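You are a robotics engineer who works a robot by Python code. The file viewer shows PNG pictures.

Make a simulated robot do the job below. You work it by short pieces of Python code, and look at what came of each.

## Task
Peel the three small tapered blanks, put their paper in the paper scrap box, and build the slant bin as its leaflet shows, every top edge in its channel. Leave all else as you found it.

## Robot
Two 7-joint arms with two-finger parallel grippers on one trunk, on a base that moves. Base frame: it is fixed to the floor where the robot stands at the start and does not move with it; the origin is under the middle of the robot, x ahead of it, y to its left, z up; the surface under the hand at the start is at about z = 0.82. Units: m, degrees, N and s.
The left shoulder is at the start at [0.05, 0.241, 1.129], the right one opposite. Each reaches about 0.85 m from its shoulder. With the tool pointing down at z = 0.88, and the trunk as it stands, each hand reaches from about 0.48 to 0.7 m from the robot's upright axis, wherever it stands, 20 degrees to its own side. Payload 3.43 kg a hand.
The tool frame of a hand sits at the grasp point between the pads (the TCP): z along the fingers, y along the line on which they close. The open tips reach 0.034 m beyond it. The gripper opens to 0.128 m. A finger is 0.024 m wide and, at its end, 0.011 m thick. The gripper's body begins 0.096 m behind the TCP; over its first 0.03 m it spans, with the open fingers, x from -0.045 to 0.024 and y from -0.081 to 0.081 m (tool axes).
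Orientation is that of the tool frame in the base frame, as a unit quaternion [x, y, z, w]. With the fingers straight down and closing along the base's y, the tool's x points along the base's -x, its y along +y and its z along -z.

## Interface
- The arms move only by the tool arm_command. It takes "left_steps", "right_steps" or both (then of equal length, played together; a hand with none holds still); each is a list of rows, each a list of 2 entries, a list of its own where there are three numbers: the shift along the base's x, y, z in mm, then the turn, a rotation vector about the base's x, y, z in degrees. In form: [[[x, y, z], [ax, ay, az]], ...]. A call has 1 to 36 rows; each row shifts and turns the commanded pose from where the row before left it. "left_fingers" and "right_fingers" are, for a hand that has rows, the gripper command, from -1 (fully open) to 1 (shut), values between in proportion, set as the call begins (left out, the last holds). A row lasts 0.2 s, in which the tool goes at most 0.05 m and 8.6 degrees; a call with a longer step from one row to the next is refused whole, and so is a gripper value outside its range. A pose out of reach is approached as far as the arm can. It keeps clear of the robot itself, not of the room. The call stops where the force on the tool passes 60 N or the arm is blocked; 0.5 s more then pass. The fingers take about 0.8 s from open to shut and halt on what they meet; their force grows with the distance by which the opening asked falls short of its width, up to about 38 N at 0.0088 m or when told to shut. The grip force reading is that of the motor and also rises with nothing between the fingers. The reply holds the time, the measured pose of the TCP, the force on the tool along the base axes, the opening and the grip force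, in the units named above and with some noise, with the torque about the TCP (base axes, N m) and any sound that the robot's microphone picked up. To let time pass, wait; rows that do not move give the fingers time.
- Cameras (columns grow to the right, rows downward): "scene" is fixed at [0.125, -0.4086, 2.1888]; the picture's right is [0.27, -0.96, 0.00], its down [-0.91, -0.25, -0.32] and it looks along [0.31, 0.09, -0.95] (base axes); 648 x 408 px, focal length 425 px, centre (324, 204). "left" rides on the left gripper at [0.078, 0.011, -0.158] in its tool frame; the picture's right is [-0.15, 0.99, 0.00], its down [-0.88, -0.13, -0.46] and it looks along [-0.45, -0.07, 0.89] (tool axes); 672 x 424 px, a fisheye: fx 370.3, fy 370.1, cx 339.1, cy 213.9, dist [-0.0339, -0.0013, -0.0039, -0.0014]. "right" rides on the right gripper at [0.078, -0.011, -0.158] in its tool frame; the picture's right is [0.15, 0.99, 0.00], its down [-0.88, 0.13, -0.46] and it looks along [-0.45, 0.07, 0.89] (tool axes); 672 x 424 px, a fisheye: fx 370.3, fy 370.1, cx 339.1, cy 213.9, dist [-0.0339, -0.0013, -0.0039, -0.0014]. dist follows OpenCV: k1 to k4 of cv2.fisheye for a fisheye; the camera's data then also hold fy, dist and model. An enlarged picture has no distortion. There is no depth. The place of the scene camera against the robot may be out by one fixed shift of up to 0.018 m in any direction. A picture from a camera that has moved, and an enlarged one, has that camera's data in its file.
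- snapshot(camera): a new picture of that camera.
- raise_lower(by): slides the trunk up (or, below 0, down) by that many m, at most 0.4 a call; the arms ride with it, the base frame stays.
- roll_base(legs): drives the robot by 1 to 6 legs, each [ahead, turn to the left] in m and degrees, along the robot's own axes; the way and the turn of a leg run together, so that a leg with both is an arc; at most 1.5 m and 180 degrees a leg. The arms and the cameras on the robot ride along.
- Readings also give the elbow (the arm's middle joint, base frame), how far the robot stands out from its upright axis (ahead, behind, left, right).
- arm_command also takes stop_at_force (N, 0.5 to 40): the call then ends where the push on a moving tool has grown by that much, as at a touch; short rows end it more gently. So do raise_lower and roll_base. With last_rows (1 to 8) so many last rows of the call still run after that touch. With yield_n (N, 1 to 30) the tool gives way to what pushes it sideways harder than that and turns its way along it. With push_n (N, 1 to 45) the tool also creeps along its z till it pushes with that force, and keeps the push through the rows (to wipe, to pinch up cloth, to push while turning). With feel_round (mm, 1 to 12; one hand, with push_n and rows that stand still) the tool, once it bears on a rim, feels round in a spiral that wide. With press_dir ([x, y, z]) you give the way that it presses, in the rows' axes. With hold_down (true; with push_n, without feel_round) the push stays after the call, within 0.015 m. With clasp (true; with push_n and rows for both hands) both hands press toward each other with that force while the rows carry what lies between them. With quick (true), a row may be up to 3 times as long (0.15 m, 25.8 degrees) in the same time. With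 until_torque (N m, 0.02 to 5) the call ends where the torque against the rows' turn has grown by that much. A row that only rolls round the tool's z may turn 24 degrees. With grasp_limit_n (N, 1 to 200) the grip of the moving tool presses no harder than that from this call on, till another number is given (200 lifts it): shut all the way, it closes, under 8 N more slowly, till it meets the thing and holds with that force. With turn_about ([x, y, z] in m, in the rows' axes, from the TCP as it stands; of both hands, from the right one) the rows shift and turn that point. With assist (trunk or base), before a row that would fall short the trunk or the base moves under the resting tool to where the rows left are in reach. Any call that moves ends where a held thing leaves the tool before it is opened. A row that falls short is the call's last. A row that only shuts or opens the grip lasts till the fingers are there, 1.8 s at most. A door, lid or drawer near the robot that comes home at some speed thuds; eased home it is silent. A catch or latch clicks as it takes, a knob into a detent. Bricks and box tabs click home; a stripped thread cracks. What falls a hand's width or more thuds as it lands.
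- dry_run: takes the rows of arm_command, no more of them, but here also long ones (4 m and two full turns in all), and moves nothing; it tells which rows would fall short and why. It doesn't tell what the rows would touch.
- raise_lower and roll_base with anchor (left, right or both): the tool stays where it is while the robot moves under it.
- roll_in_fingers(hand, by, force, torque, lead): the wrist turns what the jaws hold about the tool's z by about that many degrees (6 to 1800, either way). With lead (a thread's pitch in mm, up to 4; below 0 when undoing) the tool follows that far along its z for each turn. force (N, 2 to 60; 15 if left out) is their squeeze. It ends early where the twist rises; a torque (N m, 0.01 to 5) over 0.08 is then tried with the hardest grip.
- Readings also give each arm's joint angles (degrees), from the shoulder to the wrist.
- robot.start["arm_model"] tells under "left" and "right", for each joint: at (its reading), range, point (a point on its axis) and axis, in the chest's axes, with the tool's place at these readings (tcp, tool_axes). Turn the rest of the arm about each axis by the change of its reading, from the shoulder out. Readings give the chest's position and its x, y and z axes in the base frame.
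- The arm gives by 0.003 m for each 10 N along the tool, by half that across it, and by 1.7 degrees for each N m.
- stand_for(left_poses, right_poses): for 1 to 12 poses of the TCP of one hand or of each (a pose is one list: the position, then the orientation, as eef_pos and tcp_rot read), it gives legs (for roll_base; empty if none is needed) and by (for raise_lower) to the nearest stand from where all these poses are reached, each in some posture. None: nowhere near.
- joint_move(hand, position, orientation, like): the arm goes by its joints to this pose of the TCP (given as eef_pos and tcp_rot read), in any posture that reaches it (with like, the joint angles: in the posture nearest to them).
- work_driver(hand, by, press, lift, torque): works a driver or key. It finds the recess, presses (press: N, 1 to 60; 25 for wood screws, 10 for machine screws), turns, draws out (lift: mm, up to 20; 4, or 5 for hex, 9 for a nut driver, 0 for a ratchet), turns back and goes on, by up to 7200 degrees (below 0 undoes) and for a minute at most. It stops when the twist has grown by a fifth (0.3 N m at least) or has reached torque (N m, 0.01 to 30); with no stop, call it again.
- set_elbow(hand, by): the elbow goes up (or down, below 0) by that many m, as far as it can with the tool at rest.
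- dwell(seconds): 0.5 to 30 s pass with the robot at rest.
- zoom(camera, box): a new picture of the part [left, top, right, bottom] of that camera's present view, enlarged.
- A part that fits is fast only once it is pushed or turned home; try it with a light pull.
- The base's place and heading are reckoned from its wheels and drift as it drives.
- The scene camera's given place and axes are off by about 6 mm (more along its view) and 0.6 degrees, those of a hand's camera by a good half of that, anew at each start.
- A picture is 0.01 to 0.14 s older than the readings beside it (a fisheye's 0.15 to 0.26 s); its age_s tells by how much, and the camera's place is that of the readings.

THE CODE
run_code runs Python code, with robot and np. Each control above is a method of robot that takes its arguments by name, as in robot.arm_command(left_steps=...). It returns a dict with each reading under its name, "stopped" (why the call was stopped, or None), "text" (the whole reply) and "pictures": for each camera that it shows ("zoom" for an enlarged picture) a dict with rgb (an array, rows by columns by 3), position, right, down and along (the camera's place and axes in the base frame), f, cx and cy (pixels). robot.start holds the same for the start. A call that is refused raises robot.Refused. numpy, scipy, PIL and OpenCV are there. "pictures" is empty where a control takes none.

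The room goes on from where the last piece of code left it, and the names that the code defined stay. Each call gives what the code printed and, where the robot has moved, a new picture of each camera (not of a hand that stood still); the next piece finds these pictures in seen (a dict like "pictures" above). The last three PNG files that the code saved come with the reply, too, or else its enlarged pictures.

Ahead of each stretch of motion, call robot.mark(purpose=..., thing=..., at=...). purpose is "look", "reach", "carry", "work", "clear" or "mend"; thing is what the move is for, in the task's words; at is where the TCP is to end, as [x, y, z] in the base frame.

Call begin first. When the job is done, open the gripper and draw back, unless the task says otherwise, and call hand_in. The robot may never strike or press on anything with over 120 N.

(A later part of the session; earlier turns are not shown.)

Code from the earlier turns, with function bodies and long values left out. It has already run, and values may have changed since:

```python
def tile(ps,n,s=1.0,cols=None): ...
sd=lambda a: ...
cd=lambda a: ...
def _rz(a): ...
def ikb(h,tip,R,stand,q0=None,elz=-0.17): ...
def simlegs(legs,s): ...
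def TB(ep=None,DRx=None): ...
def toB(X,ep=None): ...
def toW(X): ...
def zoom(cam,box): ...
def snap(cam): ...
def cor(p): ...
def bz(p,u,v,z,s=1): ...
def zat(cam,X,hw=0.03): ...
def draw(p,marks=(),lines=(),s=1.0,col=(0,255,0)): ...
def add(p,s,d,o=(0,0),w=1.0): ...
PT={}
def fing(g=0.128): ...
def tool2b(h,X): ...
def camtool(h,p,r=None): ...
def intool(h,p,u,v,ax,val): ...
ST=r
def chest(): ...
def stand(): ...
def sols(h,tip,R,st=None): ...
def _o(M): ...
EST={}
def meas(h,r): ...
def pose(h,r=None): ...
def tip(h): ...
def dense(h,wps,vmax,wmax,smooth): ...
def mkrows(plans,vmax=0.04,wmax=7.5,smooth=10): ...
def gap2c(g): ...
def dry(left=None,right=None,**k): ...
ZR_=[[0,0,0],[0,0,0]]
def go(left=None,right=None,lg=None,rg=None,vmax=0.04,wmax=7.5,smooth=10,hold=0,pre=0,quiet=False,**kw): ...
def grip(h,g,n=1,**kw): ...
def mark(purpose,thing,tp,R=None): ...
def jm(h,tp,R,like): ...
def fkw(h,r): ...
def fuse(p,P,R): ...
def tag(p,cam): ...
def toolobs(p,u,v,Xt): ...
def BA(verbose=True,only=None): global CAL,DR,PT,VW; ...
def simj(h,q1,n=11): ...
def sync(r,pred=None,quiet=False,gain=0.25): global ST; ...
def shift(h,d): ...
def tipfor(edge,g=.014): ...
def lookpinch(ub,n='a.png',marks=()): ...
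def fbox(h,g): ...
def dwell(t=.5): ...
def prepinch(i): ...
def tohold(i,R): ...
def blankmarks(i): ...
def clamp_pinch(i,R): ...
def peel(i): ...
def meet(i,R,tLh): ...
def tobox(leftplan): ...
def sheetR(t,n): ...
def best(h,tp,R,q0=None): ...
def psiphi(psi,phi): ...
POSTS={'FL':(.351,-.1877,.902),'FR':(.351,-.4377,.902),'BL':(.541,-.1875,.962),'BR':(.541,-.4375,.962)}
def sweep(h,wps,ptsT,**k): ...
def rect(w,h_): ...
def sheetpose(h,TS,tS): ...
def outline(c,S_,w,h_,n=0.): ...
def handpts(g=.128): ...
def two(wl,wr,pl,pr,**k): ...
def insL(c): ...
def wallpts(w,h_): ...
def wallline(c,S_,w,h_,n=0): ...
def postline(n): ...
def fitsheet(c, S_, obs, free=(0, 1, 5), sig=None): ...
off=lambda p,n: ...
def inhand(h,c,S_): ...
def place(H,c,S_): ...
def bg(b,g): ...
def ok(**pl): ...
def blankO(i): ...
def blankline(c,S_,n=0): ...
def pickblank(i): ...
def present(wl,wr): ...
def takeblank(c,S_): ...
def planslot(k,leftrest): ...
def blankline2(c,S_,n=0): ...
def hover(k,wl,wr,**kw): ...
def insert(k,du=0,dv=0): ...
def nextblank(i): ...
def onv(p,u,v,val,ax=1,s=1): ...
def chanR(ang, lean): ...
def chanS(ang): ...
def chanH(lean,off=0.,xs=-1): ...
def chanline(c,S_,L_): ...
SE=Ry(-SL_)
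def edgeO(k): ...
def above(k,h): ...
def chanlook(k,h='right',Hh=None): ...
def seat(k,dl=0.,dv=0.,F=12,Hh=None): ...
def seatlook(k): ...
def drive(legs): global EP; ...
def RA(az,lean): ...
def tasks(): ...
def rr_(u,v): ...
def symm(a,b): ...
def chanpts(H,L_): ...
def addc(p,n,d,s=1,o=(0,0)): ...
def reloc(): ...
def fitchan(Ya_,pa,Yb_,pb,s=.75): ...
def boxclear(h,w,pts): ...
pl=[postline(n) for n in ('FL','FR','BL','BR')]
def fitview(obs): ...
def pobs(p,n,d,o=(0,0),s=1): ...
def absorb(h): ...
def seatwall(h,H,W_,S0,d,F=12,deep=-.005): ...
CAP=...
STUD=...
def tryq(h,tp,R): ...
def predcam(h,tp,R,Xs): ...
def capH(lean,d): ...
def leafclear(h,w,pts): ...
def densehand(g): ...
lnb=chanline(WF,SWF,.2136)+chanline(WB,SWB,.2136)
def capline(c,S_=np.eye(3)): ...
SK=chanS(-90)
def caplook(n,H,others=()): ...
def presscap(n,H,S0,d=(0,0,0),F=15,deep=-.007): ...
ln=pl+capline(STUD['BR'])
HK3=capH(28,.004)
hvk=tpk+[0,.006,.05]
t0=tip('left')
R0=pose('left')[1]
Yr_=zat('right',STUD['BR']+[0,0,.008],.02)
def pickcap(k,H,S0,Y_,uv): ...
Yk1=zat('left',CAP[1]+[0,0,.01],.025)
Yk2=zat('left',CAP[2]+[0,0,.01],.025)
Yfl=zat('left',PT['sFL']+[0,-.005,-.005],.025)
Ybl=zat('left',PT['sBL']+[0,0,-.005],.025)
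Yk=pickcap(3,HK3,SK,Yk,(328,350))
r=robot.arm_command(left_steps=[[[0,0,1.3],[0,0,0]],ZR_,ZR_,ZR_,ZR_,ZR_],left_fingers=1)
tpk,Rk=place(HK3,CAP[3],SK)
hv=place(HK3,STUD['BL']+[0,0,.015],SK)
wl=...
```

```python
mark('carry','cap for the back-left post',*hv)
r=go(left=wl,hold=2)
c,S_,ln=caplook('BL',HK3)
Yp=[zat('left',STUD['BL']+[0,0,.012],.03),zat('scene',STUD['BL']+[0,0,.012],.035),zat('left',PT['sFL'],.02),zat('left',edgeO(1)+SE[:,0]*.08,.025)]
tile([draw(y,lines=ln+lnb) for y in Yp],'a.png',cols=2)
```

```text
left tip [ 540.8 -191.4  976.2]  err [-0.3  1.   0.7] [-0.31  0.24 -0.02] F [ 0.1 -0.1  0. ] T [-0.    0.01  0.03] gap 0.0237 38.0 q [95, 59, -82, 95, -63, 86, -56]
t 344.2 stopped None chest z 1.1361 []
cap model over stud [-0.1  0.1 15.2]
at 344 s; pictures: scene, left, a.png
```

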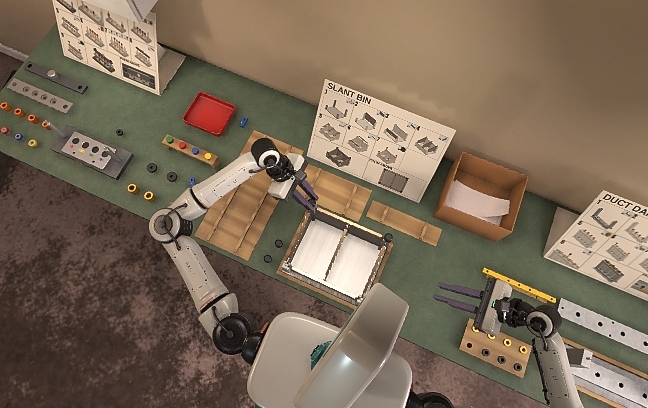

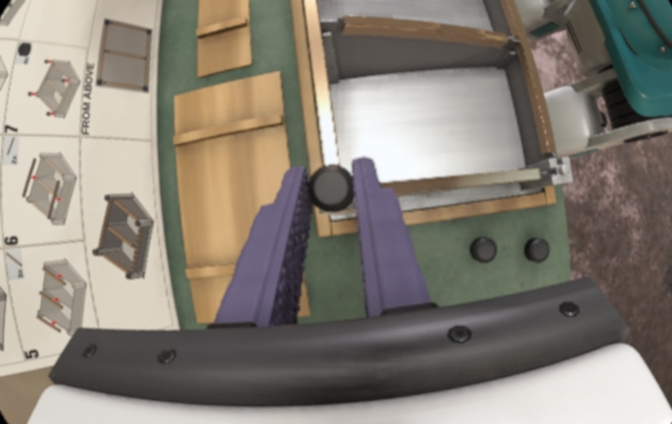

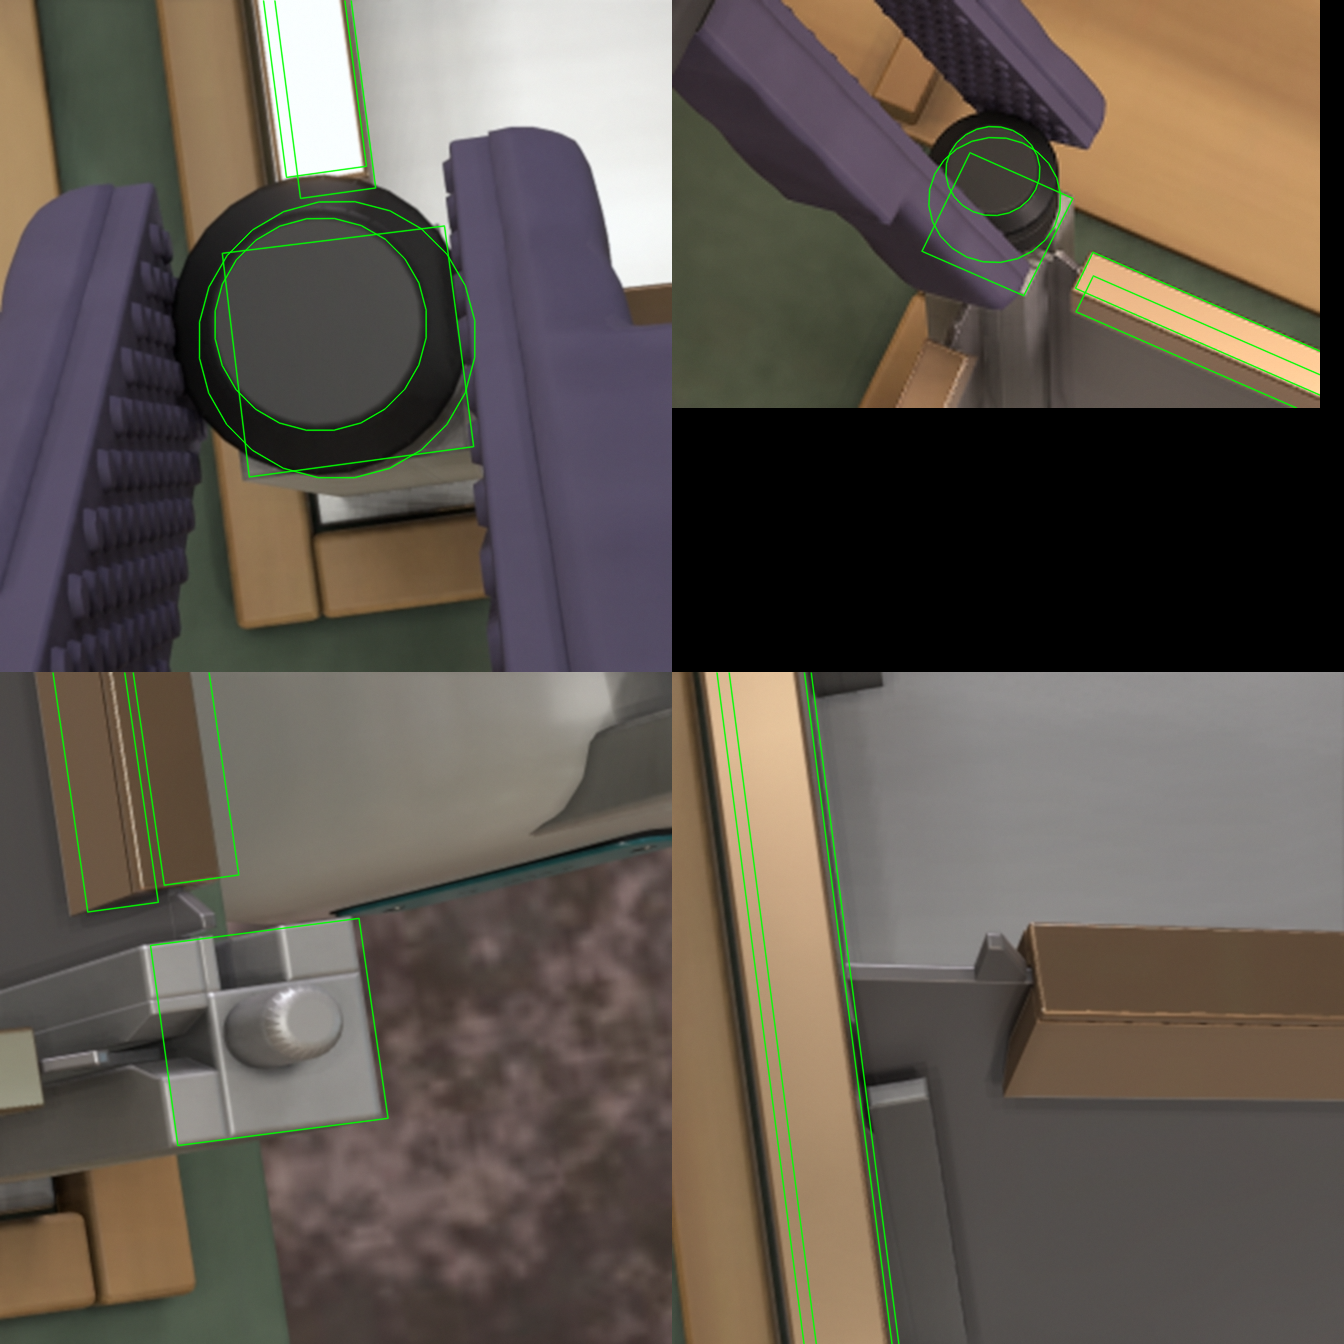

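```python
def presscap(n,H,S0,d=(0,0,0),F=22,deep=-.015):
    global DEEP
    d=np.array(d,float)/1000;mark('work','cap on the post',*place(H,STUD[n],S0))
    tp,R=place(H,STUD[n]+d+[0,0,deep],S0)
    r=go(left=[place(H,STUD[n]+d+[0,0,.010],S0),(tp,R)],vmax=.004,smooth=2,stop_at_force=F)
    DEEP=(tip('left')-tp)[2] if not r['stopped'] else None
    c,S_=sheetpose('left',*H);print('over seat',((c-STUD[n])*1000).round(1),'deep',DEEP);return r
r=presscap('BL',HK3,SK,d=(.5,.5,0))
ln=pl+capline(STUD['BL'])
tile([draw(zat('left',STUD['BL']+[0,0,.008],.03),lines=ln),draw(zat('scene',STUD['BL']+[0,0,.008],.035),lines=ln)],'a.png')
```

```text
left tip [ 540.7 -190.3  959.1]  err [-0.7  0.9 13.1] [-0.29 -0.19 -0.19] F [-4.6  2.3  2.9] T [-0.07 -0.02 -0.02] gap 0.0236 38.0 q [92, 60, -82, 96, -64, 84, -56]
t 346.5 stopped stopped in row 8 (left hand): the force on the tool changed by as much as was asked; the commanded pose now lies on the row's line, as far along as the tool got chest z 1.1359 ['heard: snap', "stopped in row 8 (left hand): the force on the tool changed by as much as was asked; the commanded pose now lies on the row's line, as far along as the tool got"]
over seat [-0.2  1.2 -1.8] deep None
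at 346 s; pictures: scene, left, a.png
```

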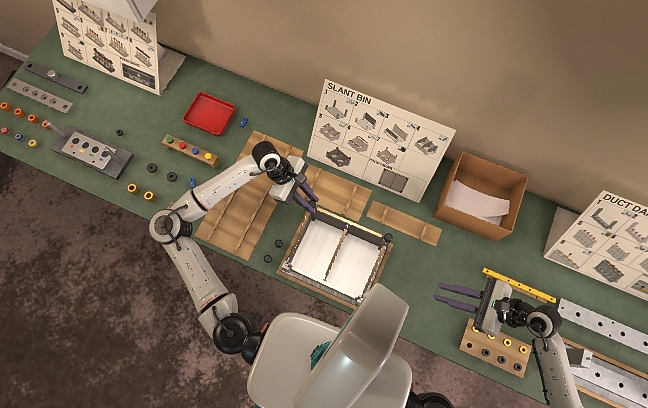

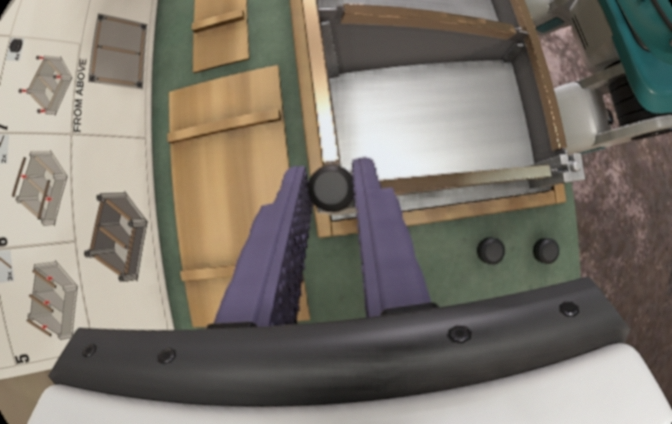

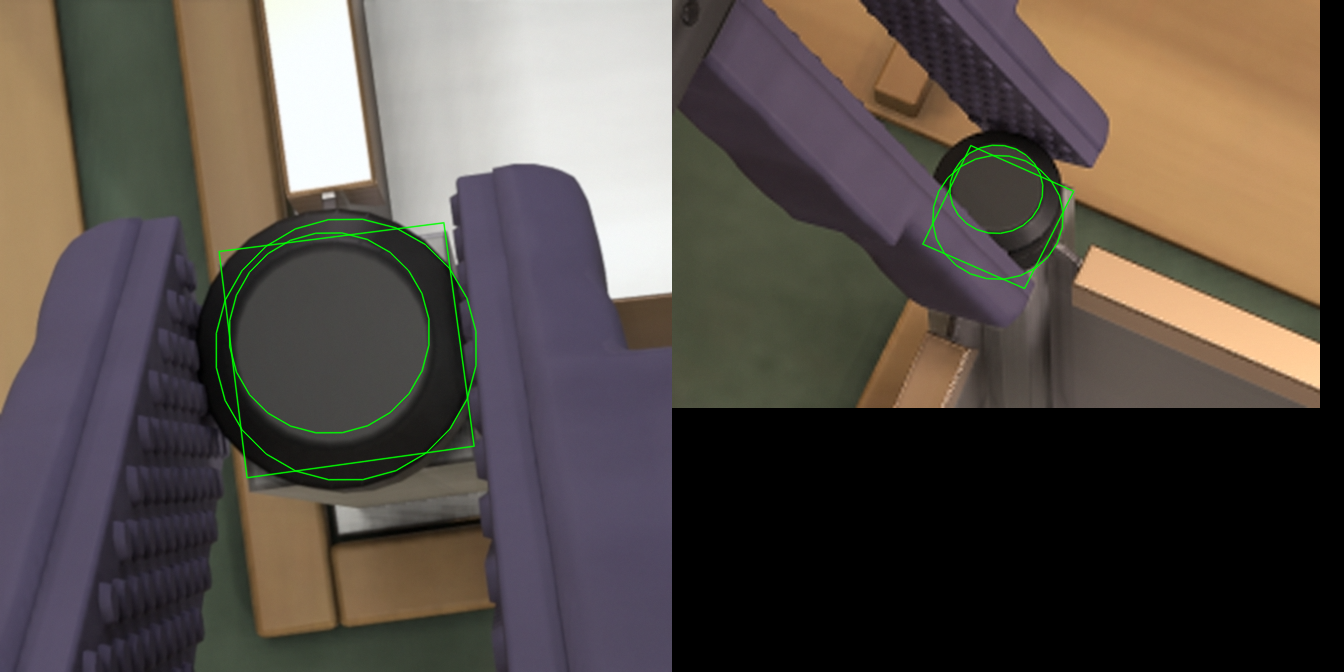

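```python
for k,Y_,uv in ((1,Yk1,(361,351)),(2,Yk2,(1019-672,354))): print(k,bz(Y_,*uv,.836))
HK=capH(25,.003);HK=(HK[0],HK[1]+[0,0,.001]);SP=chanS(-118)
tpk,Rk=place(HK,CAP[2],SP);hvk=tpk+[.002,.005,.05]
t0=tip('left');R0=pose('left')[1]
wl=[(t0+[0,.008,.038],R0,.02),((.47,-.125,.995),RA(-104,26)),((.418,-.12,.95),Rk),(hvk,Rk,.03)]
POSTS['BL']=(POSTS['BL'][0],POSTS['BL'][1],.971);POSTS['BR']=(POSTS['BR'][0],POSTS['BR'][1],.971)
assert ok(left=wl);sweep('left',wl[:]+[(tpk,Rk)],densehand(.04))
mark('clear','cap on the back-left post',wl[0][0],R0)
grip('left',.040)
mark('reach','third cap',hvk,Rk)
r=go(left=wl,hold=2)
Yk=zat('left',CAP[2]+[0,0,.01],.025);Yr_=zat('left',STUD['FL']+[0,0,.004],.025)
tile([draw(Yk,lines=capline(CAP[2])),draw(Yr_,lines=pl)],'a.png')
```

```text
1 [ 351.2 -114.6  836. ]
2 [ 411.6 -124.3  836. ]
11 every row is in reach
{'leaflet': 230, 'zmin': 827, 'FL': 66, 'FR': 286, 'BL': 17, 'BR': 237, 'other': 432}
left tip [ 540.7 -190.3  959.1]  err [-0.2  0.2  0. ] [-0.07 -0.1   0.03] F [-0.   0.3  0.2] T [-0.01 -0.   -0.01] gap 0.0395 0.1 q [92, 60, -82, 96, -64, 84, -56]
t 347.6 stopped None chest z 1.1361 []
left tip [ 412.8 -123.2  876.5]  err [ 0.5 -0.  -0.3] [ 0.24 -0.23  0.23] F [ 0.2  0.  -0.3] T [ 0.01 -0.02 -0.01] gap 0.0395 0.1 q [81, 76, -83, 111, -68, 88, -87]
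t 350.3 stopped None chest z 1.1361 []
at 350 s; pictures: scene, left, a.png
```

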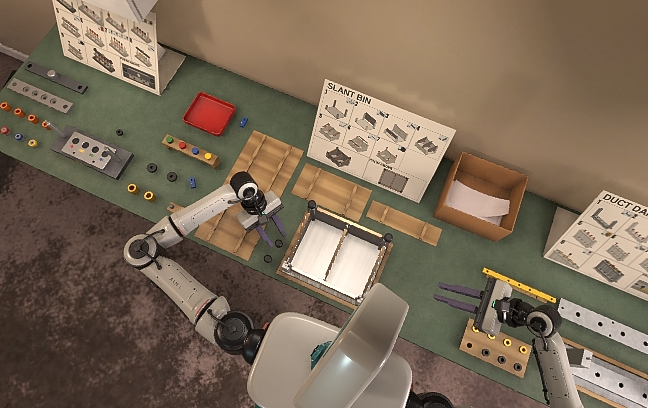

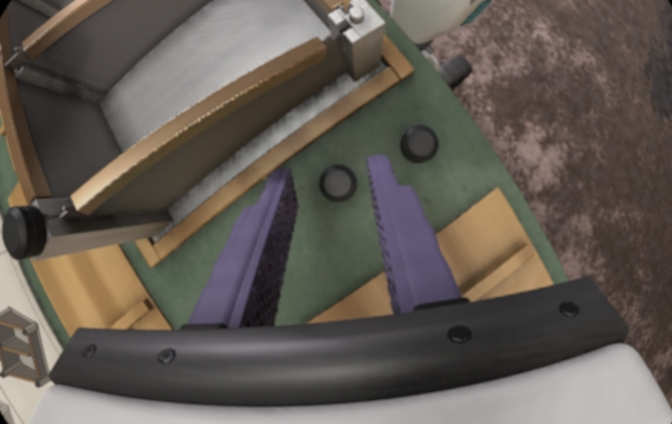

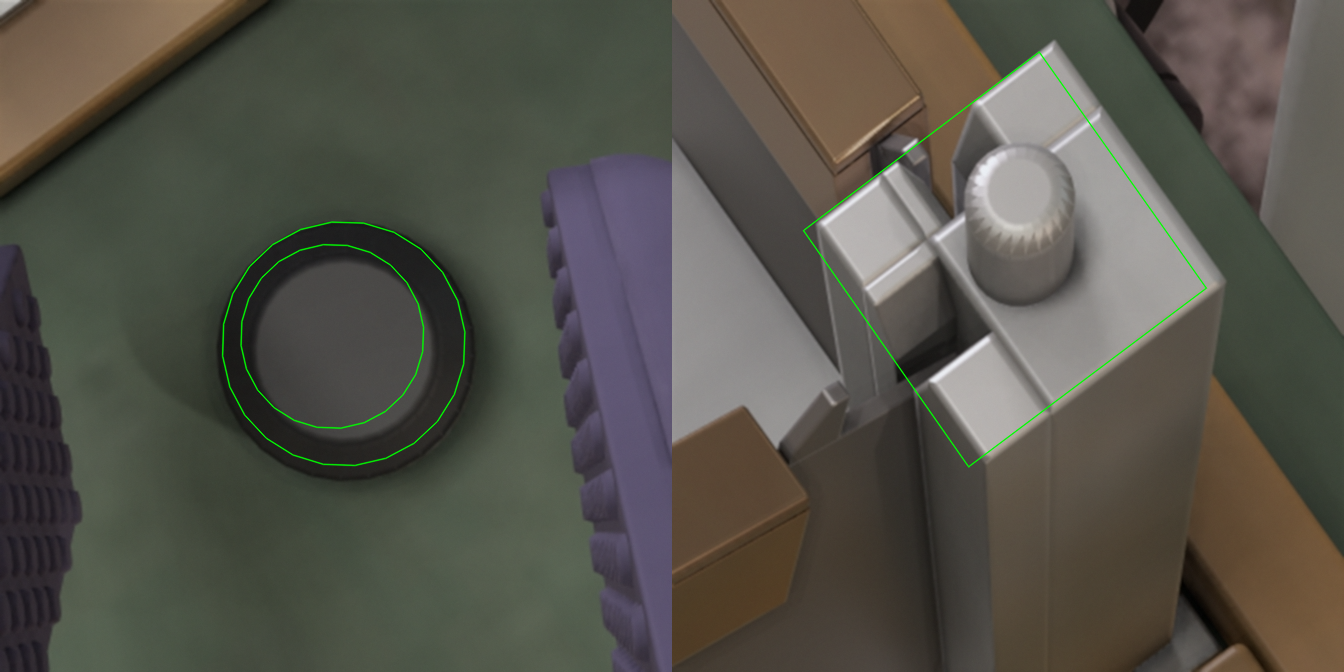

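```python
Yk=pickcap(2,HK,SP,Yk,(345,349))
assert np.linalg.norm(ST['left_contact_force'])<3
r=grip('left',0,2);assert .020<r['left_finger_gap']<.027
tpk,Rk=place(HK,CAP[2],SP);SQ=chanS(-175);hv=place(HK,STUD['FR']+[0,0,.015],SQ)
def cappts(H): return np.vstack([densehand(.025),[H[0].T@(np.array([.0125*cd(a),.0125*sd(a),0])-H[1]) for a in range(0,360,45)]])
wl=[(tpk+[0,.002,.04],Rk,.025),((.405,-.135,.955),RA(-124,25)),((.372,-.30,.965),RA(-158,25)),place(HK,STUD['FR']+[.002,.008,.045],SQ),(*hv,.02)]
print(ok(left=wl));sweep('left',wl,cappts(HK))
T,Q=dense('left',wl,.04,7.5,10);m=(T[:,1]<-.165)&(T[:,1]>-.42);print('over blanks',(T[m,2]-.0075-(.9161+.002+(T[m,0]+.025-.44565)*.323)).min())
```

```text
cap 2 [ 411.7 -123.8  836. ] was [ 412.  -125.6  819. ]
left tip [ 410.3 -126.6  826.9]  err [-0.2 -0.8  1.3] [ 0.29 -0.16  0.36] F [-0.4  1.  -0.9] T [ 0.01  0.   -0.02] gap 0.0395 0.1 q [76, 76, -84, 111, -71, 82, -89]
t 351.6 stopped None chest z 1.1298 []
left tip [ 410.3 -126.6  826.9]  err [ 0.1 -0.5  1. ] [ 0.15 -0.08  0.18] F [0.3 0.2 0.1] T [0.02 0.03 0.03] gap 0.0237 38.0 q [76, 76, -84, 111, -71, 82, -89]
t 352.6 stopped None chest z 1.1298 []
16 every row is in reach
True
{'leaflet': 260, 'zmin': 819, 'FL': 53, 'FR': 7, 'BL': 49, 'BR': 97, 'other': 96}
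over blanks 0.03828666774827616
at 353 s; pictures: scene, left, a.png
```

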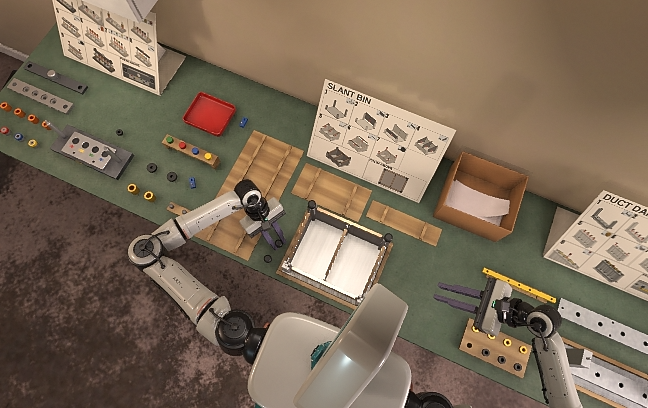

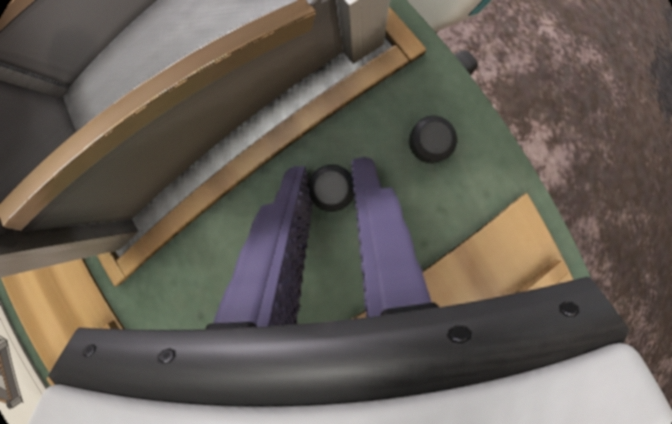

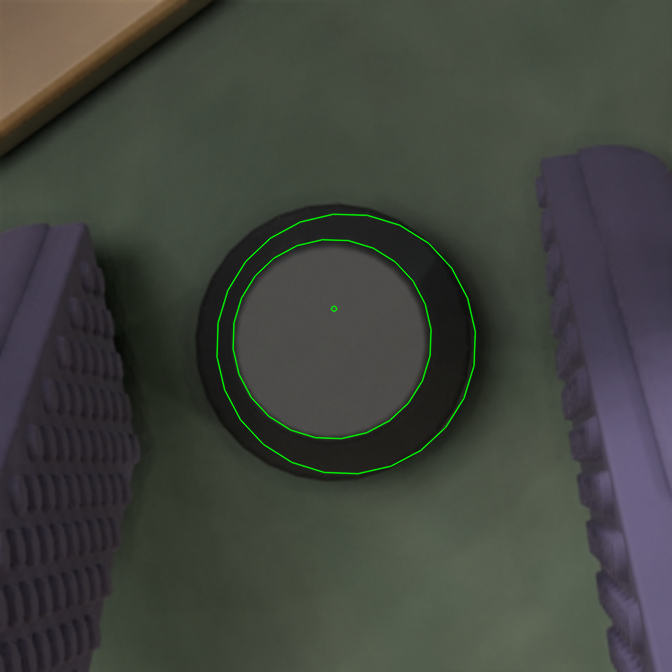

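```python
mark('carry','cap for the front-right post',*hv)
r=go(left=wl,hold=2)
c,S_,ln=caplook('FR',HK)
Yp=[zat('left',STUD['FR']+[0,0,.012],.03),zat('right',STUD['FR']+[0,0,.012],.022),zat('left',PT['sFL'],.02)]
tile([draw(y,lines=ln) for y in Yp],'a.png',cols=2)
```

```text
left tip [ 348.2 -438.1  916.2]  err [ 0.8 -0.5 -1.2] [0.13 0.12 0.24] F [-0.1  0.1  0.1] T [-0.02  0.03  0.05] gap 0.0237 38.3 q [90, 11, -84, 102, -64, 94, -85]
t 356.3 stopped None chest z 1.1294 []
cap model over stud [ 0.2 -0.1 14.7]
at 356 s; pictures: scene, left, a.png
```

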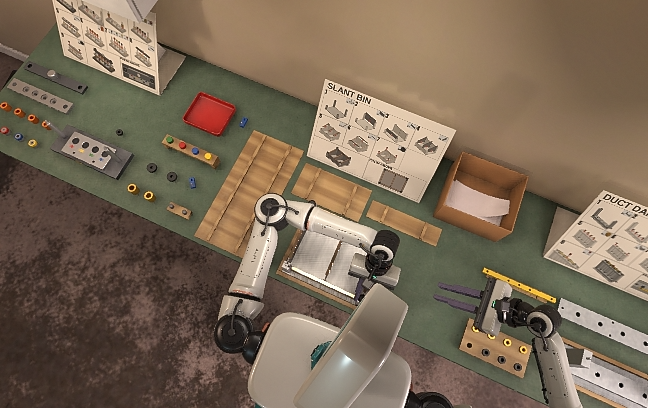

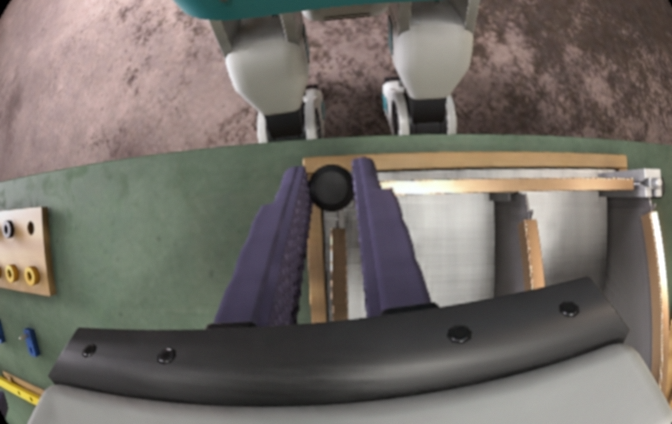

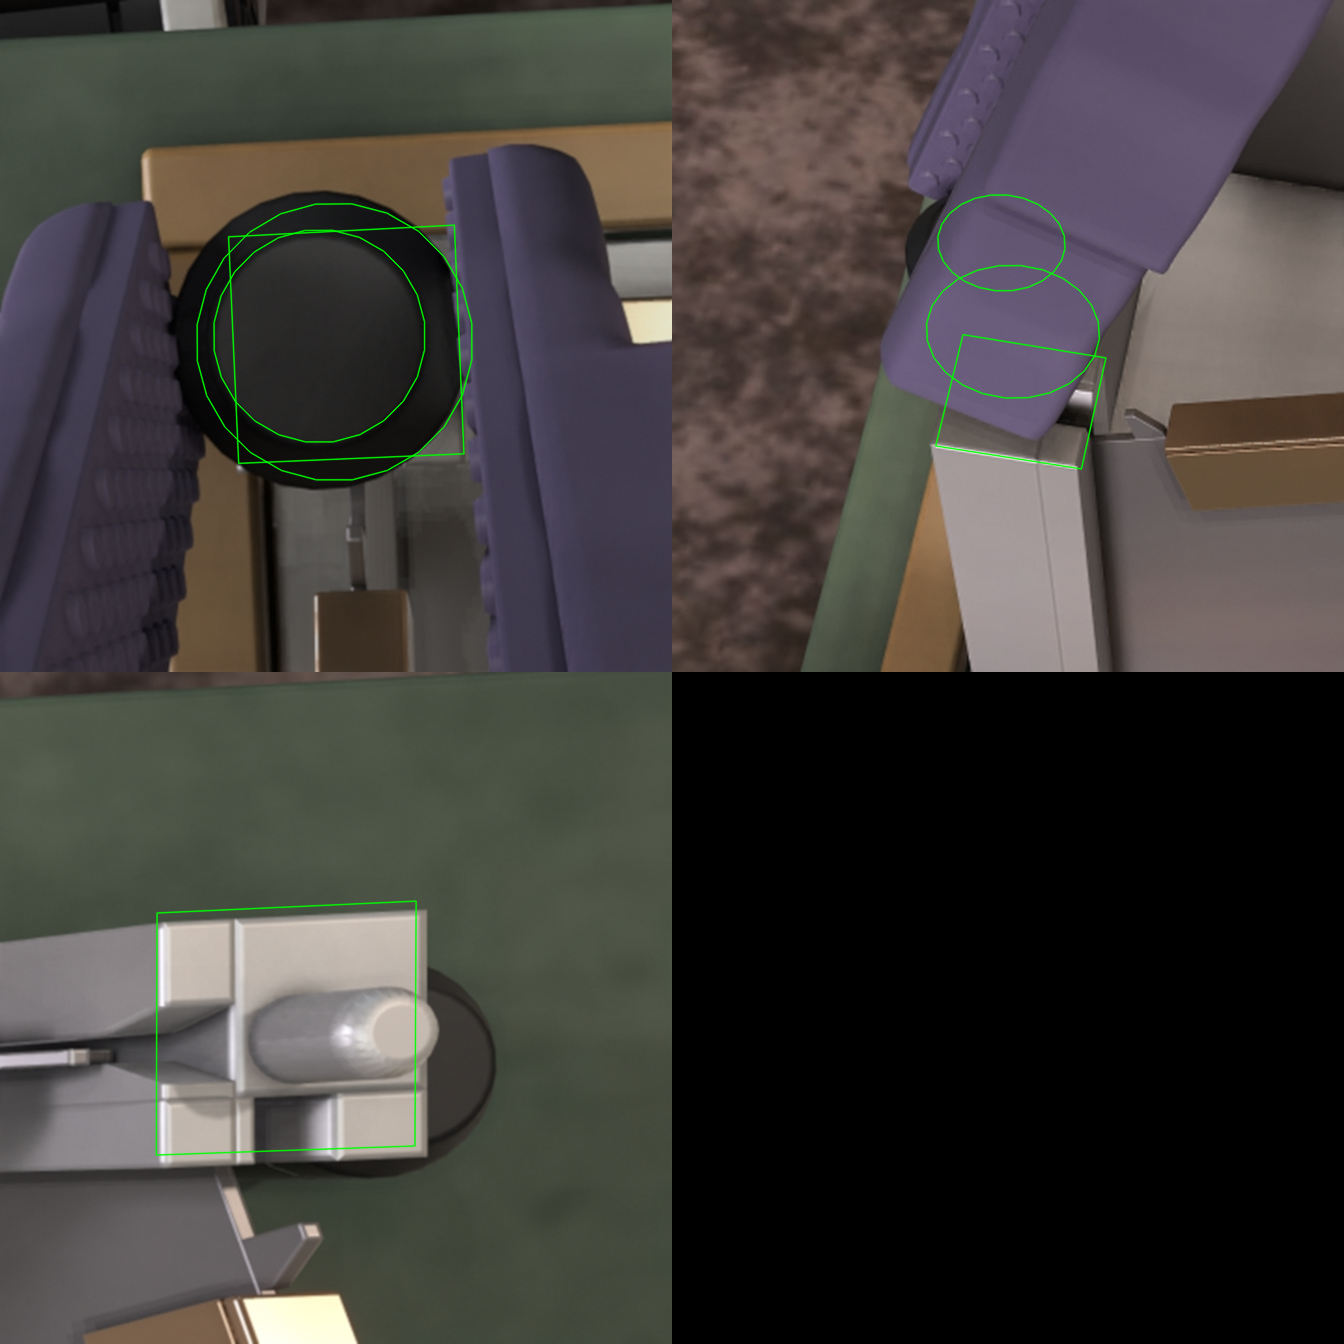

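```python
r=presscap('FR',HK,SQ,d=(.2,-.2,0))
ln=pl+capline(STUD['FR'])
tile([draw(zat('left',STUD['FR']+[0,0,.008],.03),lines=ln),draw(zat('right',STUD['FR']+[0,0,.008],.022),lines=ln)],'a.png')
```

```text
left tip [ 348.9 -438.5  901.2]  err [ 0.8 -0.4 14.6] [ 0.05  0.38 -0.38] F [-0.2 -0.   0.8] T [ 0.03  0.02 -0.01] gap 0.0237 38.3 q [88, 11, -85, 101, -66, 94, -86]
t 358.4 stopped stopped in row 8 (left hand): the force on the tool changed by as much as was asked; the commanded pose now lies on the row's line, as far along as the tool got chest z 1.1293 ['heard: snap', "stopped in row 8 (left hand): the force on the tool changed by as much as was asked; the commanded pose now lies on the row's line, as far along as the tool got"]
over seat [ 0.8 -0.5 -0.3] deep None
at 358 s; pictures: scene, left, a.png
```

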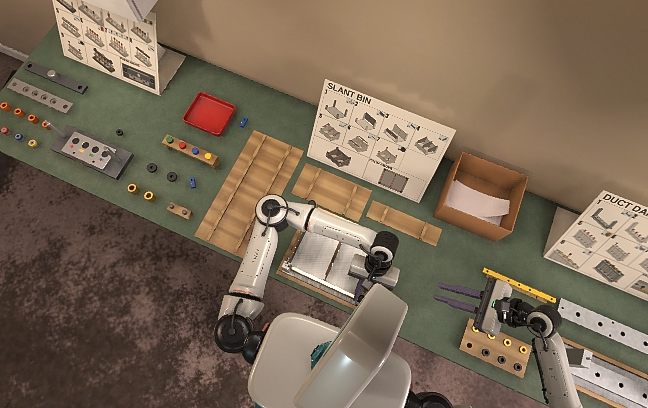

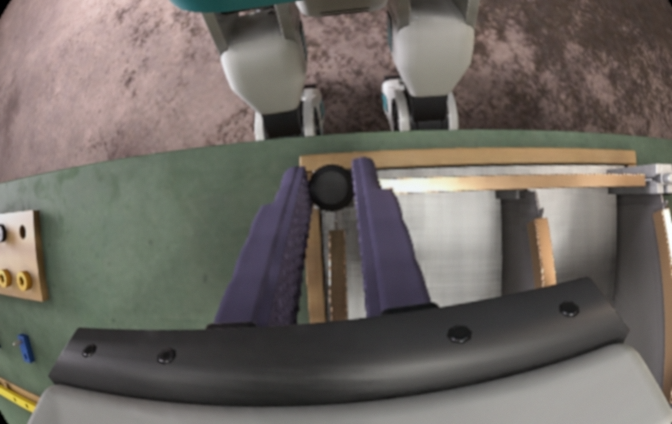

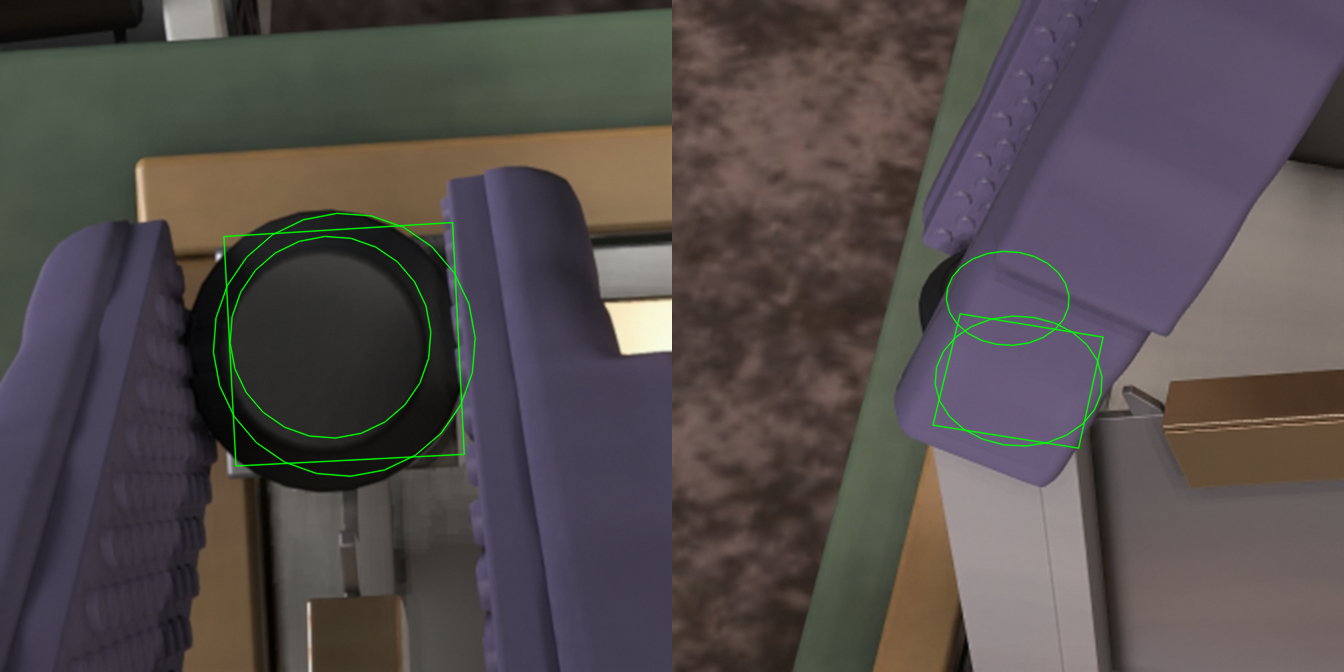

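```python
CAP[1]=np.array([.3512,-.1146,.819]);SP=chanS(-145)
tpk,Rk=place(HK,CAP[1],SP);hvk=tpk+[.003,.004,.05]
t0=tip('left');R0=pose('left')[1]
wl=[(t0+[.008,0,.04],R0,.02),((.362,-.30,.96),RA(-165,25)),((.358,-.125,.955),Rk),(hvk,Rk,.03)]
POSTS['FR']=(POSTS['FR'][0],POSTS['FR'][1],.911)
assert ok(left=wl);sweep('left',wl[:]+[(tpk,Rk)],densehand(.04))
mark('clear','cap on the front-right post',wl[0][0],R0)
grip('left',.040)
mark('reach','last cap',hvk,Rk)
r=go(left=wl,hold=2)
Yk=zat('left',CAP[1]+[0,0,.01],.025);Yr_=zat('right',STUD['FR']+[0,0,.008],.022)
tile([draw(Yk,lines=capline(CAP[1])),draw(Yr_,lines=ln)],'a.png')
```

```text
15 every row is in reach
{'leaflet': 314, 'zmin': 827, 'FL': 38, 'FR': 16, 'BL': 68, 'BR': 90, 'other': 94}
left tip [ 348.9 -438.5  901.2]  err [-0.2 -1.  -0. ] [ 0.11 -0.51  0.09] F [-0.6  1.   0.4] T [ 0.02  0.01 -0.01] gap 0.0399 0.0 q [88, 10, -85, 101, -66, 94, -86]
t 359.1 stopped None chest z 1.1295 []
left tip [ 351.8 -112.2  876.4]  err [-0.3  0.3 -0.5] [ 0.18 -0.38  0.35] F [ 0.2 -0.  -0.1] T [-0.01  0.02  0.  ] gap 0.0399 0.1 q [77, 78, -78, 118, -69, 99, -106]
t 362.6 stopped None chest z 1.1293 []
at 363 s; pictures: scene, left, a.png
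```

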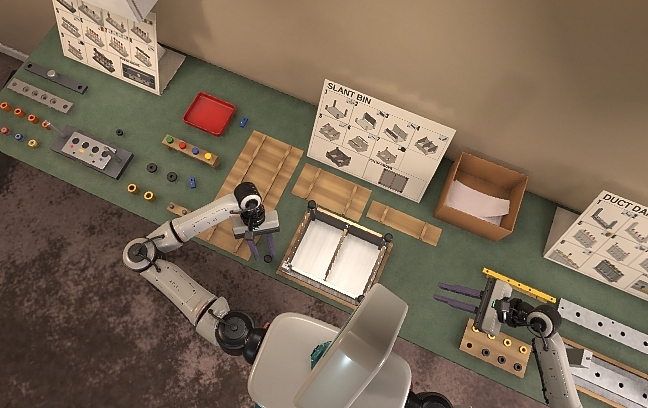

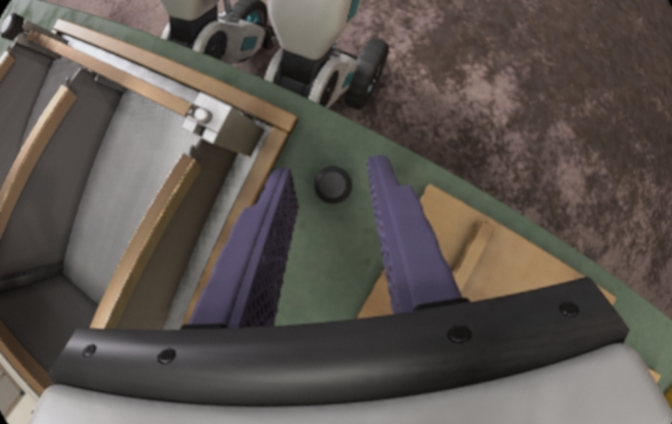

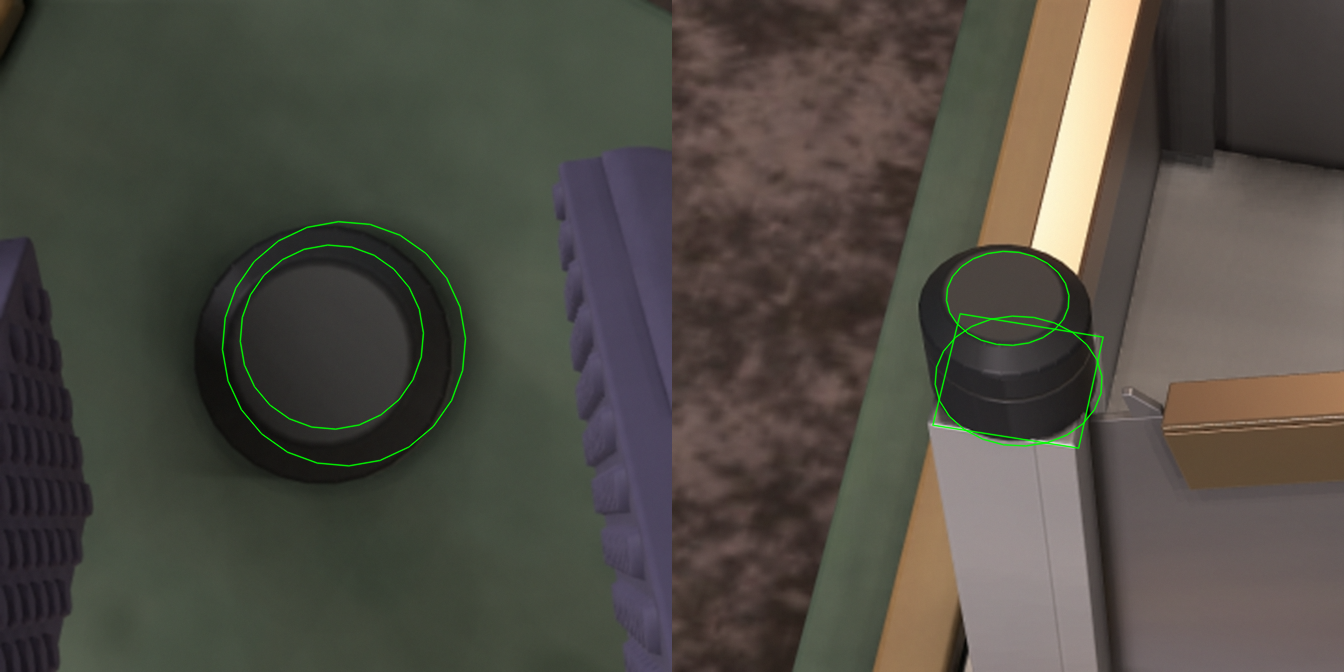

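```python
Yk=pickcap(1,HK,SP,Yk,(322,353))
assert np.linalg.norm(ST['left_contact_force'])<3
r=grip('left',0,2);assert .020<r['left_finger_gap']<.027
tpk,Rk=place(HK,CAP[1],SP);SQ=chanS(-172);hv=place(HK,STUD['FL']+[0,0,.015],SQ)
wl=[(tpk+[0,.002,.04],Rk,.025),((.349,-.120,.935),RA(-156,25)),place(HK,STUD['FL']+[0,.005,.042],SQ),(*hv,.02)]
assert ok(left=wl);sweep('left',wl,cappts(HK))
mark('carry','cap for the front-left post',*hv)
r=go(left=wl,hold=2)
c,S_,ln=caplook('FL',HK)
Yp=[zat('left',STUD['FL']+[0,0,.012],.03),zat('scene',STUD['FL']+[0,0,.012],.035)]
tile([draw(y,lines=ln) for y in Yp],'b.png',cols=2)
```

```text
cap 1 [ 353.  -114.7  836. ] was [ 351.2 -114.6  819. ]
left tip [ 350.7 -116.3  826.6]  err [0.1 0.3 0.1] [ 0.22 -0.39  0.32] F [0.3 0.2 0.2] T [-0.01  0.01  0.  ] gap 0.0399 0.1 q [73, 77, -83, 117, -74, 91, -108]
t 364.1 stopped None chest z 1.132 []
left tip [ 350.7 -116.3  826.6]  err [0.  0.3 0.1] [ 0.11 -0.2   0.16] F [-0.1  0.2  0.1] T [-0.01 -0.   -0.03] gap 0.0236 37.5 q [73, 77, -83, 117, -74, 91, -108]
t 365.3 stopped None chest z 1.132 []
9 every row is in reach
{'leaflet': 312, 'zmin': 819, 'FL': 7, 'FR': 210, 'BL': 67, 'BR': 189, 'other': 347}
left tip [ 347.9 -188.2  916.4]  err [ 0.2 -0.5 -0.1] [0.05 0.06 0.02] F [-0.1 -0.5 -0.2] T [-0.03  0.02  0.03] gap 0.0236 38.1 q [86, 57, -79, 120, -64, 106, -107]
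t 367.6 stopped None chest z 1.1292 []
cap model over stud [ 0.  -0.1 15. ]
at 368 s; pictures: scene, left, a.png, b.png
```

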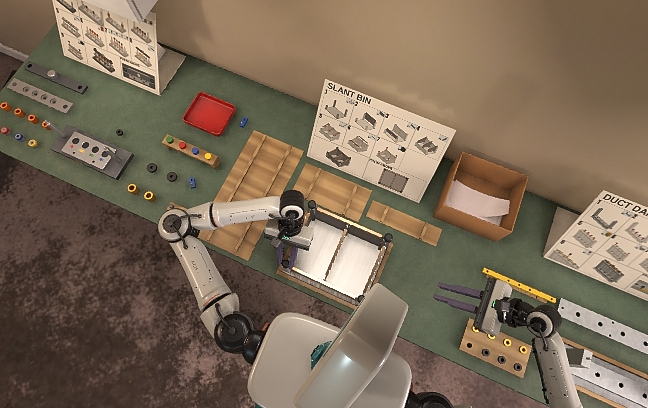

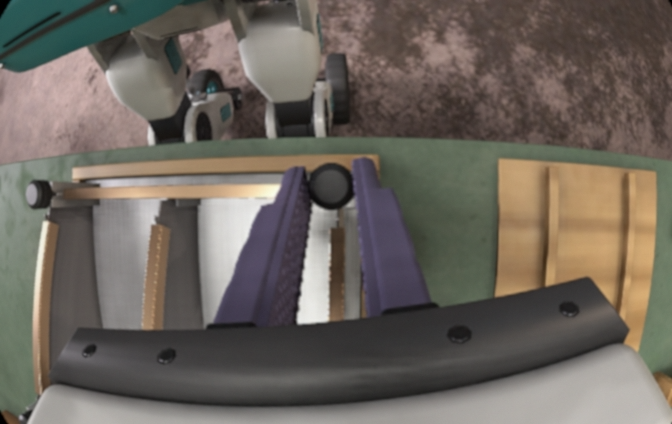

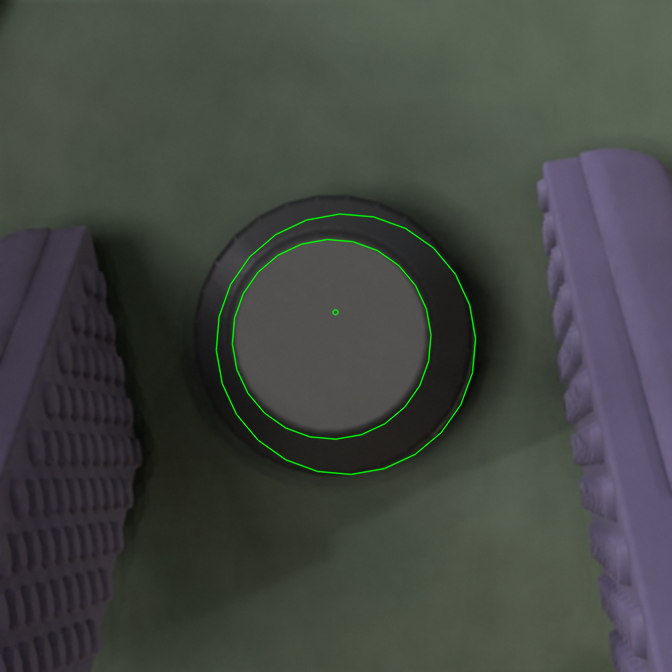

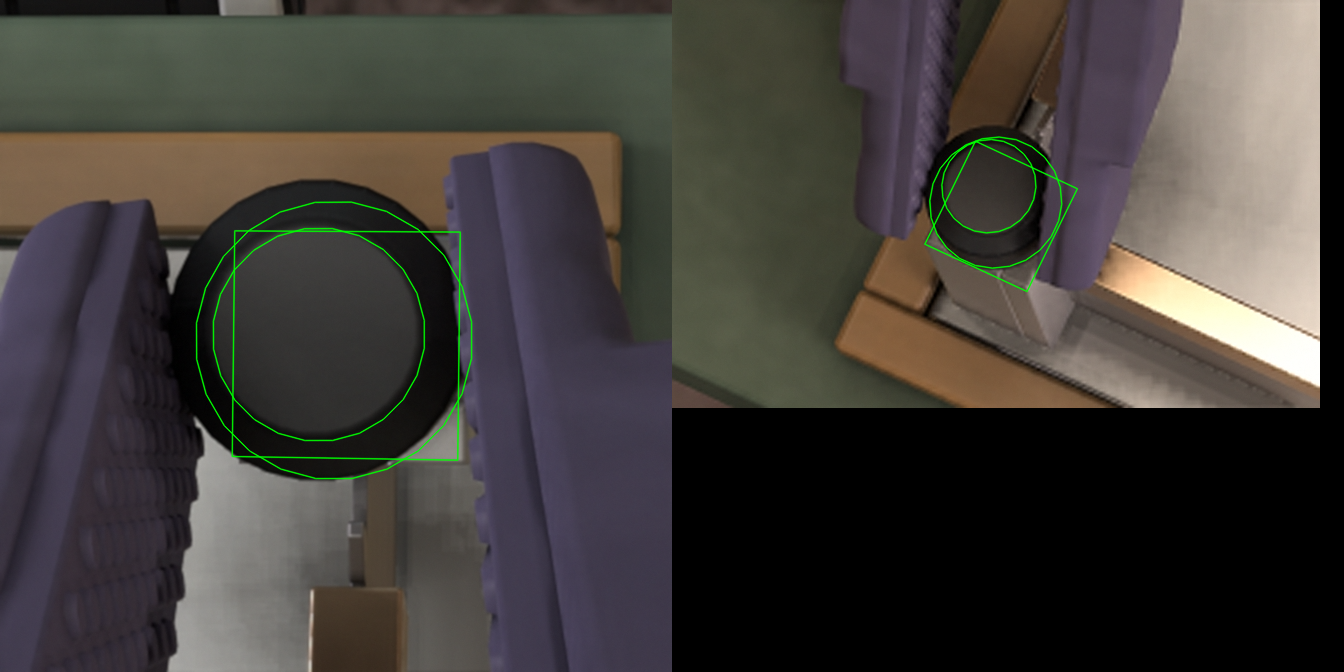

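```python
r=presscap('FL',HK,SQ,d=(.8,.5,0))
ln=pl+capline(STUD['FL'])
tile([draw(zat('left',STUD['FL']+[0,0,.008],.03),lines=ln),draw(zat('scene',STUD['FL']+[0,0,.008],.035),lines=ln)],'a.png')
```

```text
left tip [ 348.1 -187.5  898.5]  err [-0.3  0.1 12.1] [-0.05  0.4  -0.02] F [-2.8 -0.8  3. ] T [-0.13  0.19  0.07] gap 0.0238 38.1 q [83, 57, -80, 120, -67, 105, -108]
t 369.7 stopped stopped in row 8 (left hand): the force on the tool changed by as much as was asked; the commanded pose now lies on the row's line, as far along as the tool got chest z 1.129 ['heard: snap', "stopped in row 8 (left hand): the force on the tool changed by as much as was asked; the commanded pose now lies on the row's line, as far along as the tool got"]
over seat [ 0.2  0.5 -2.9] deep None
at 370 s; pictures: scene, left, a.png
```

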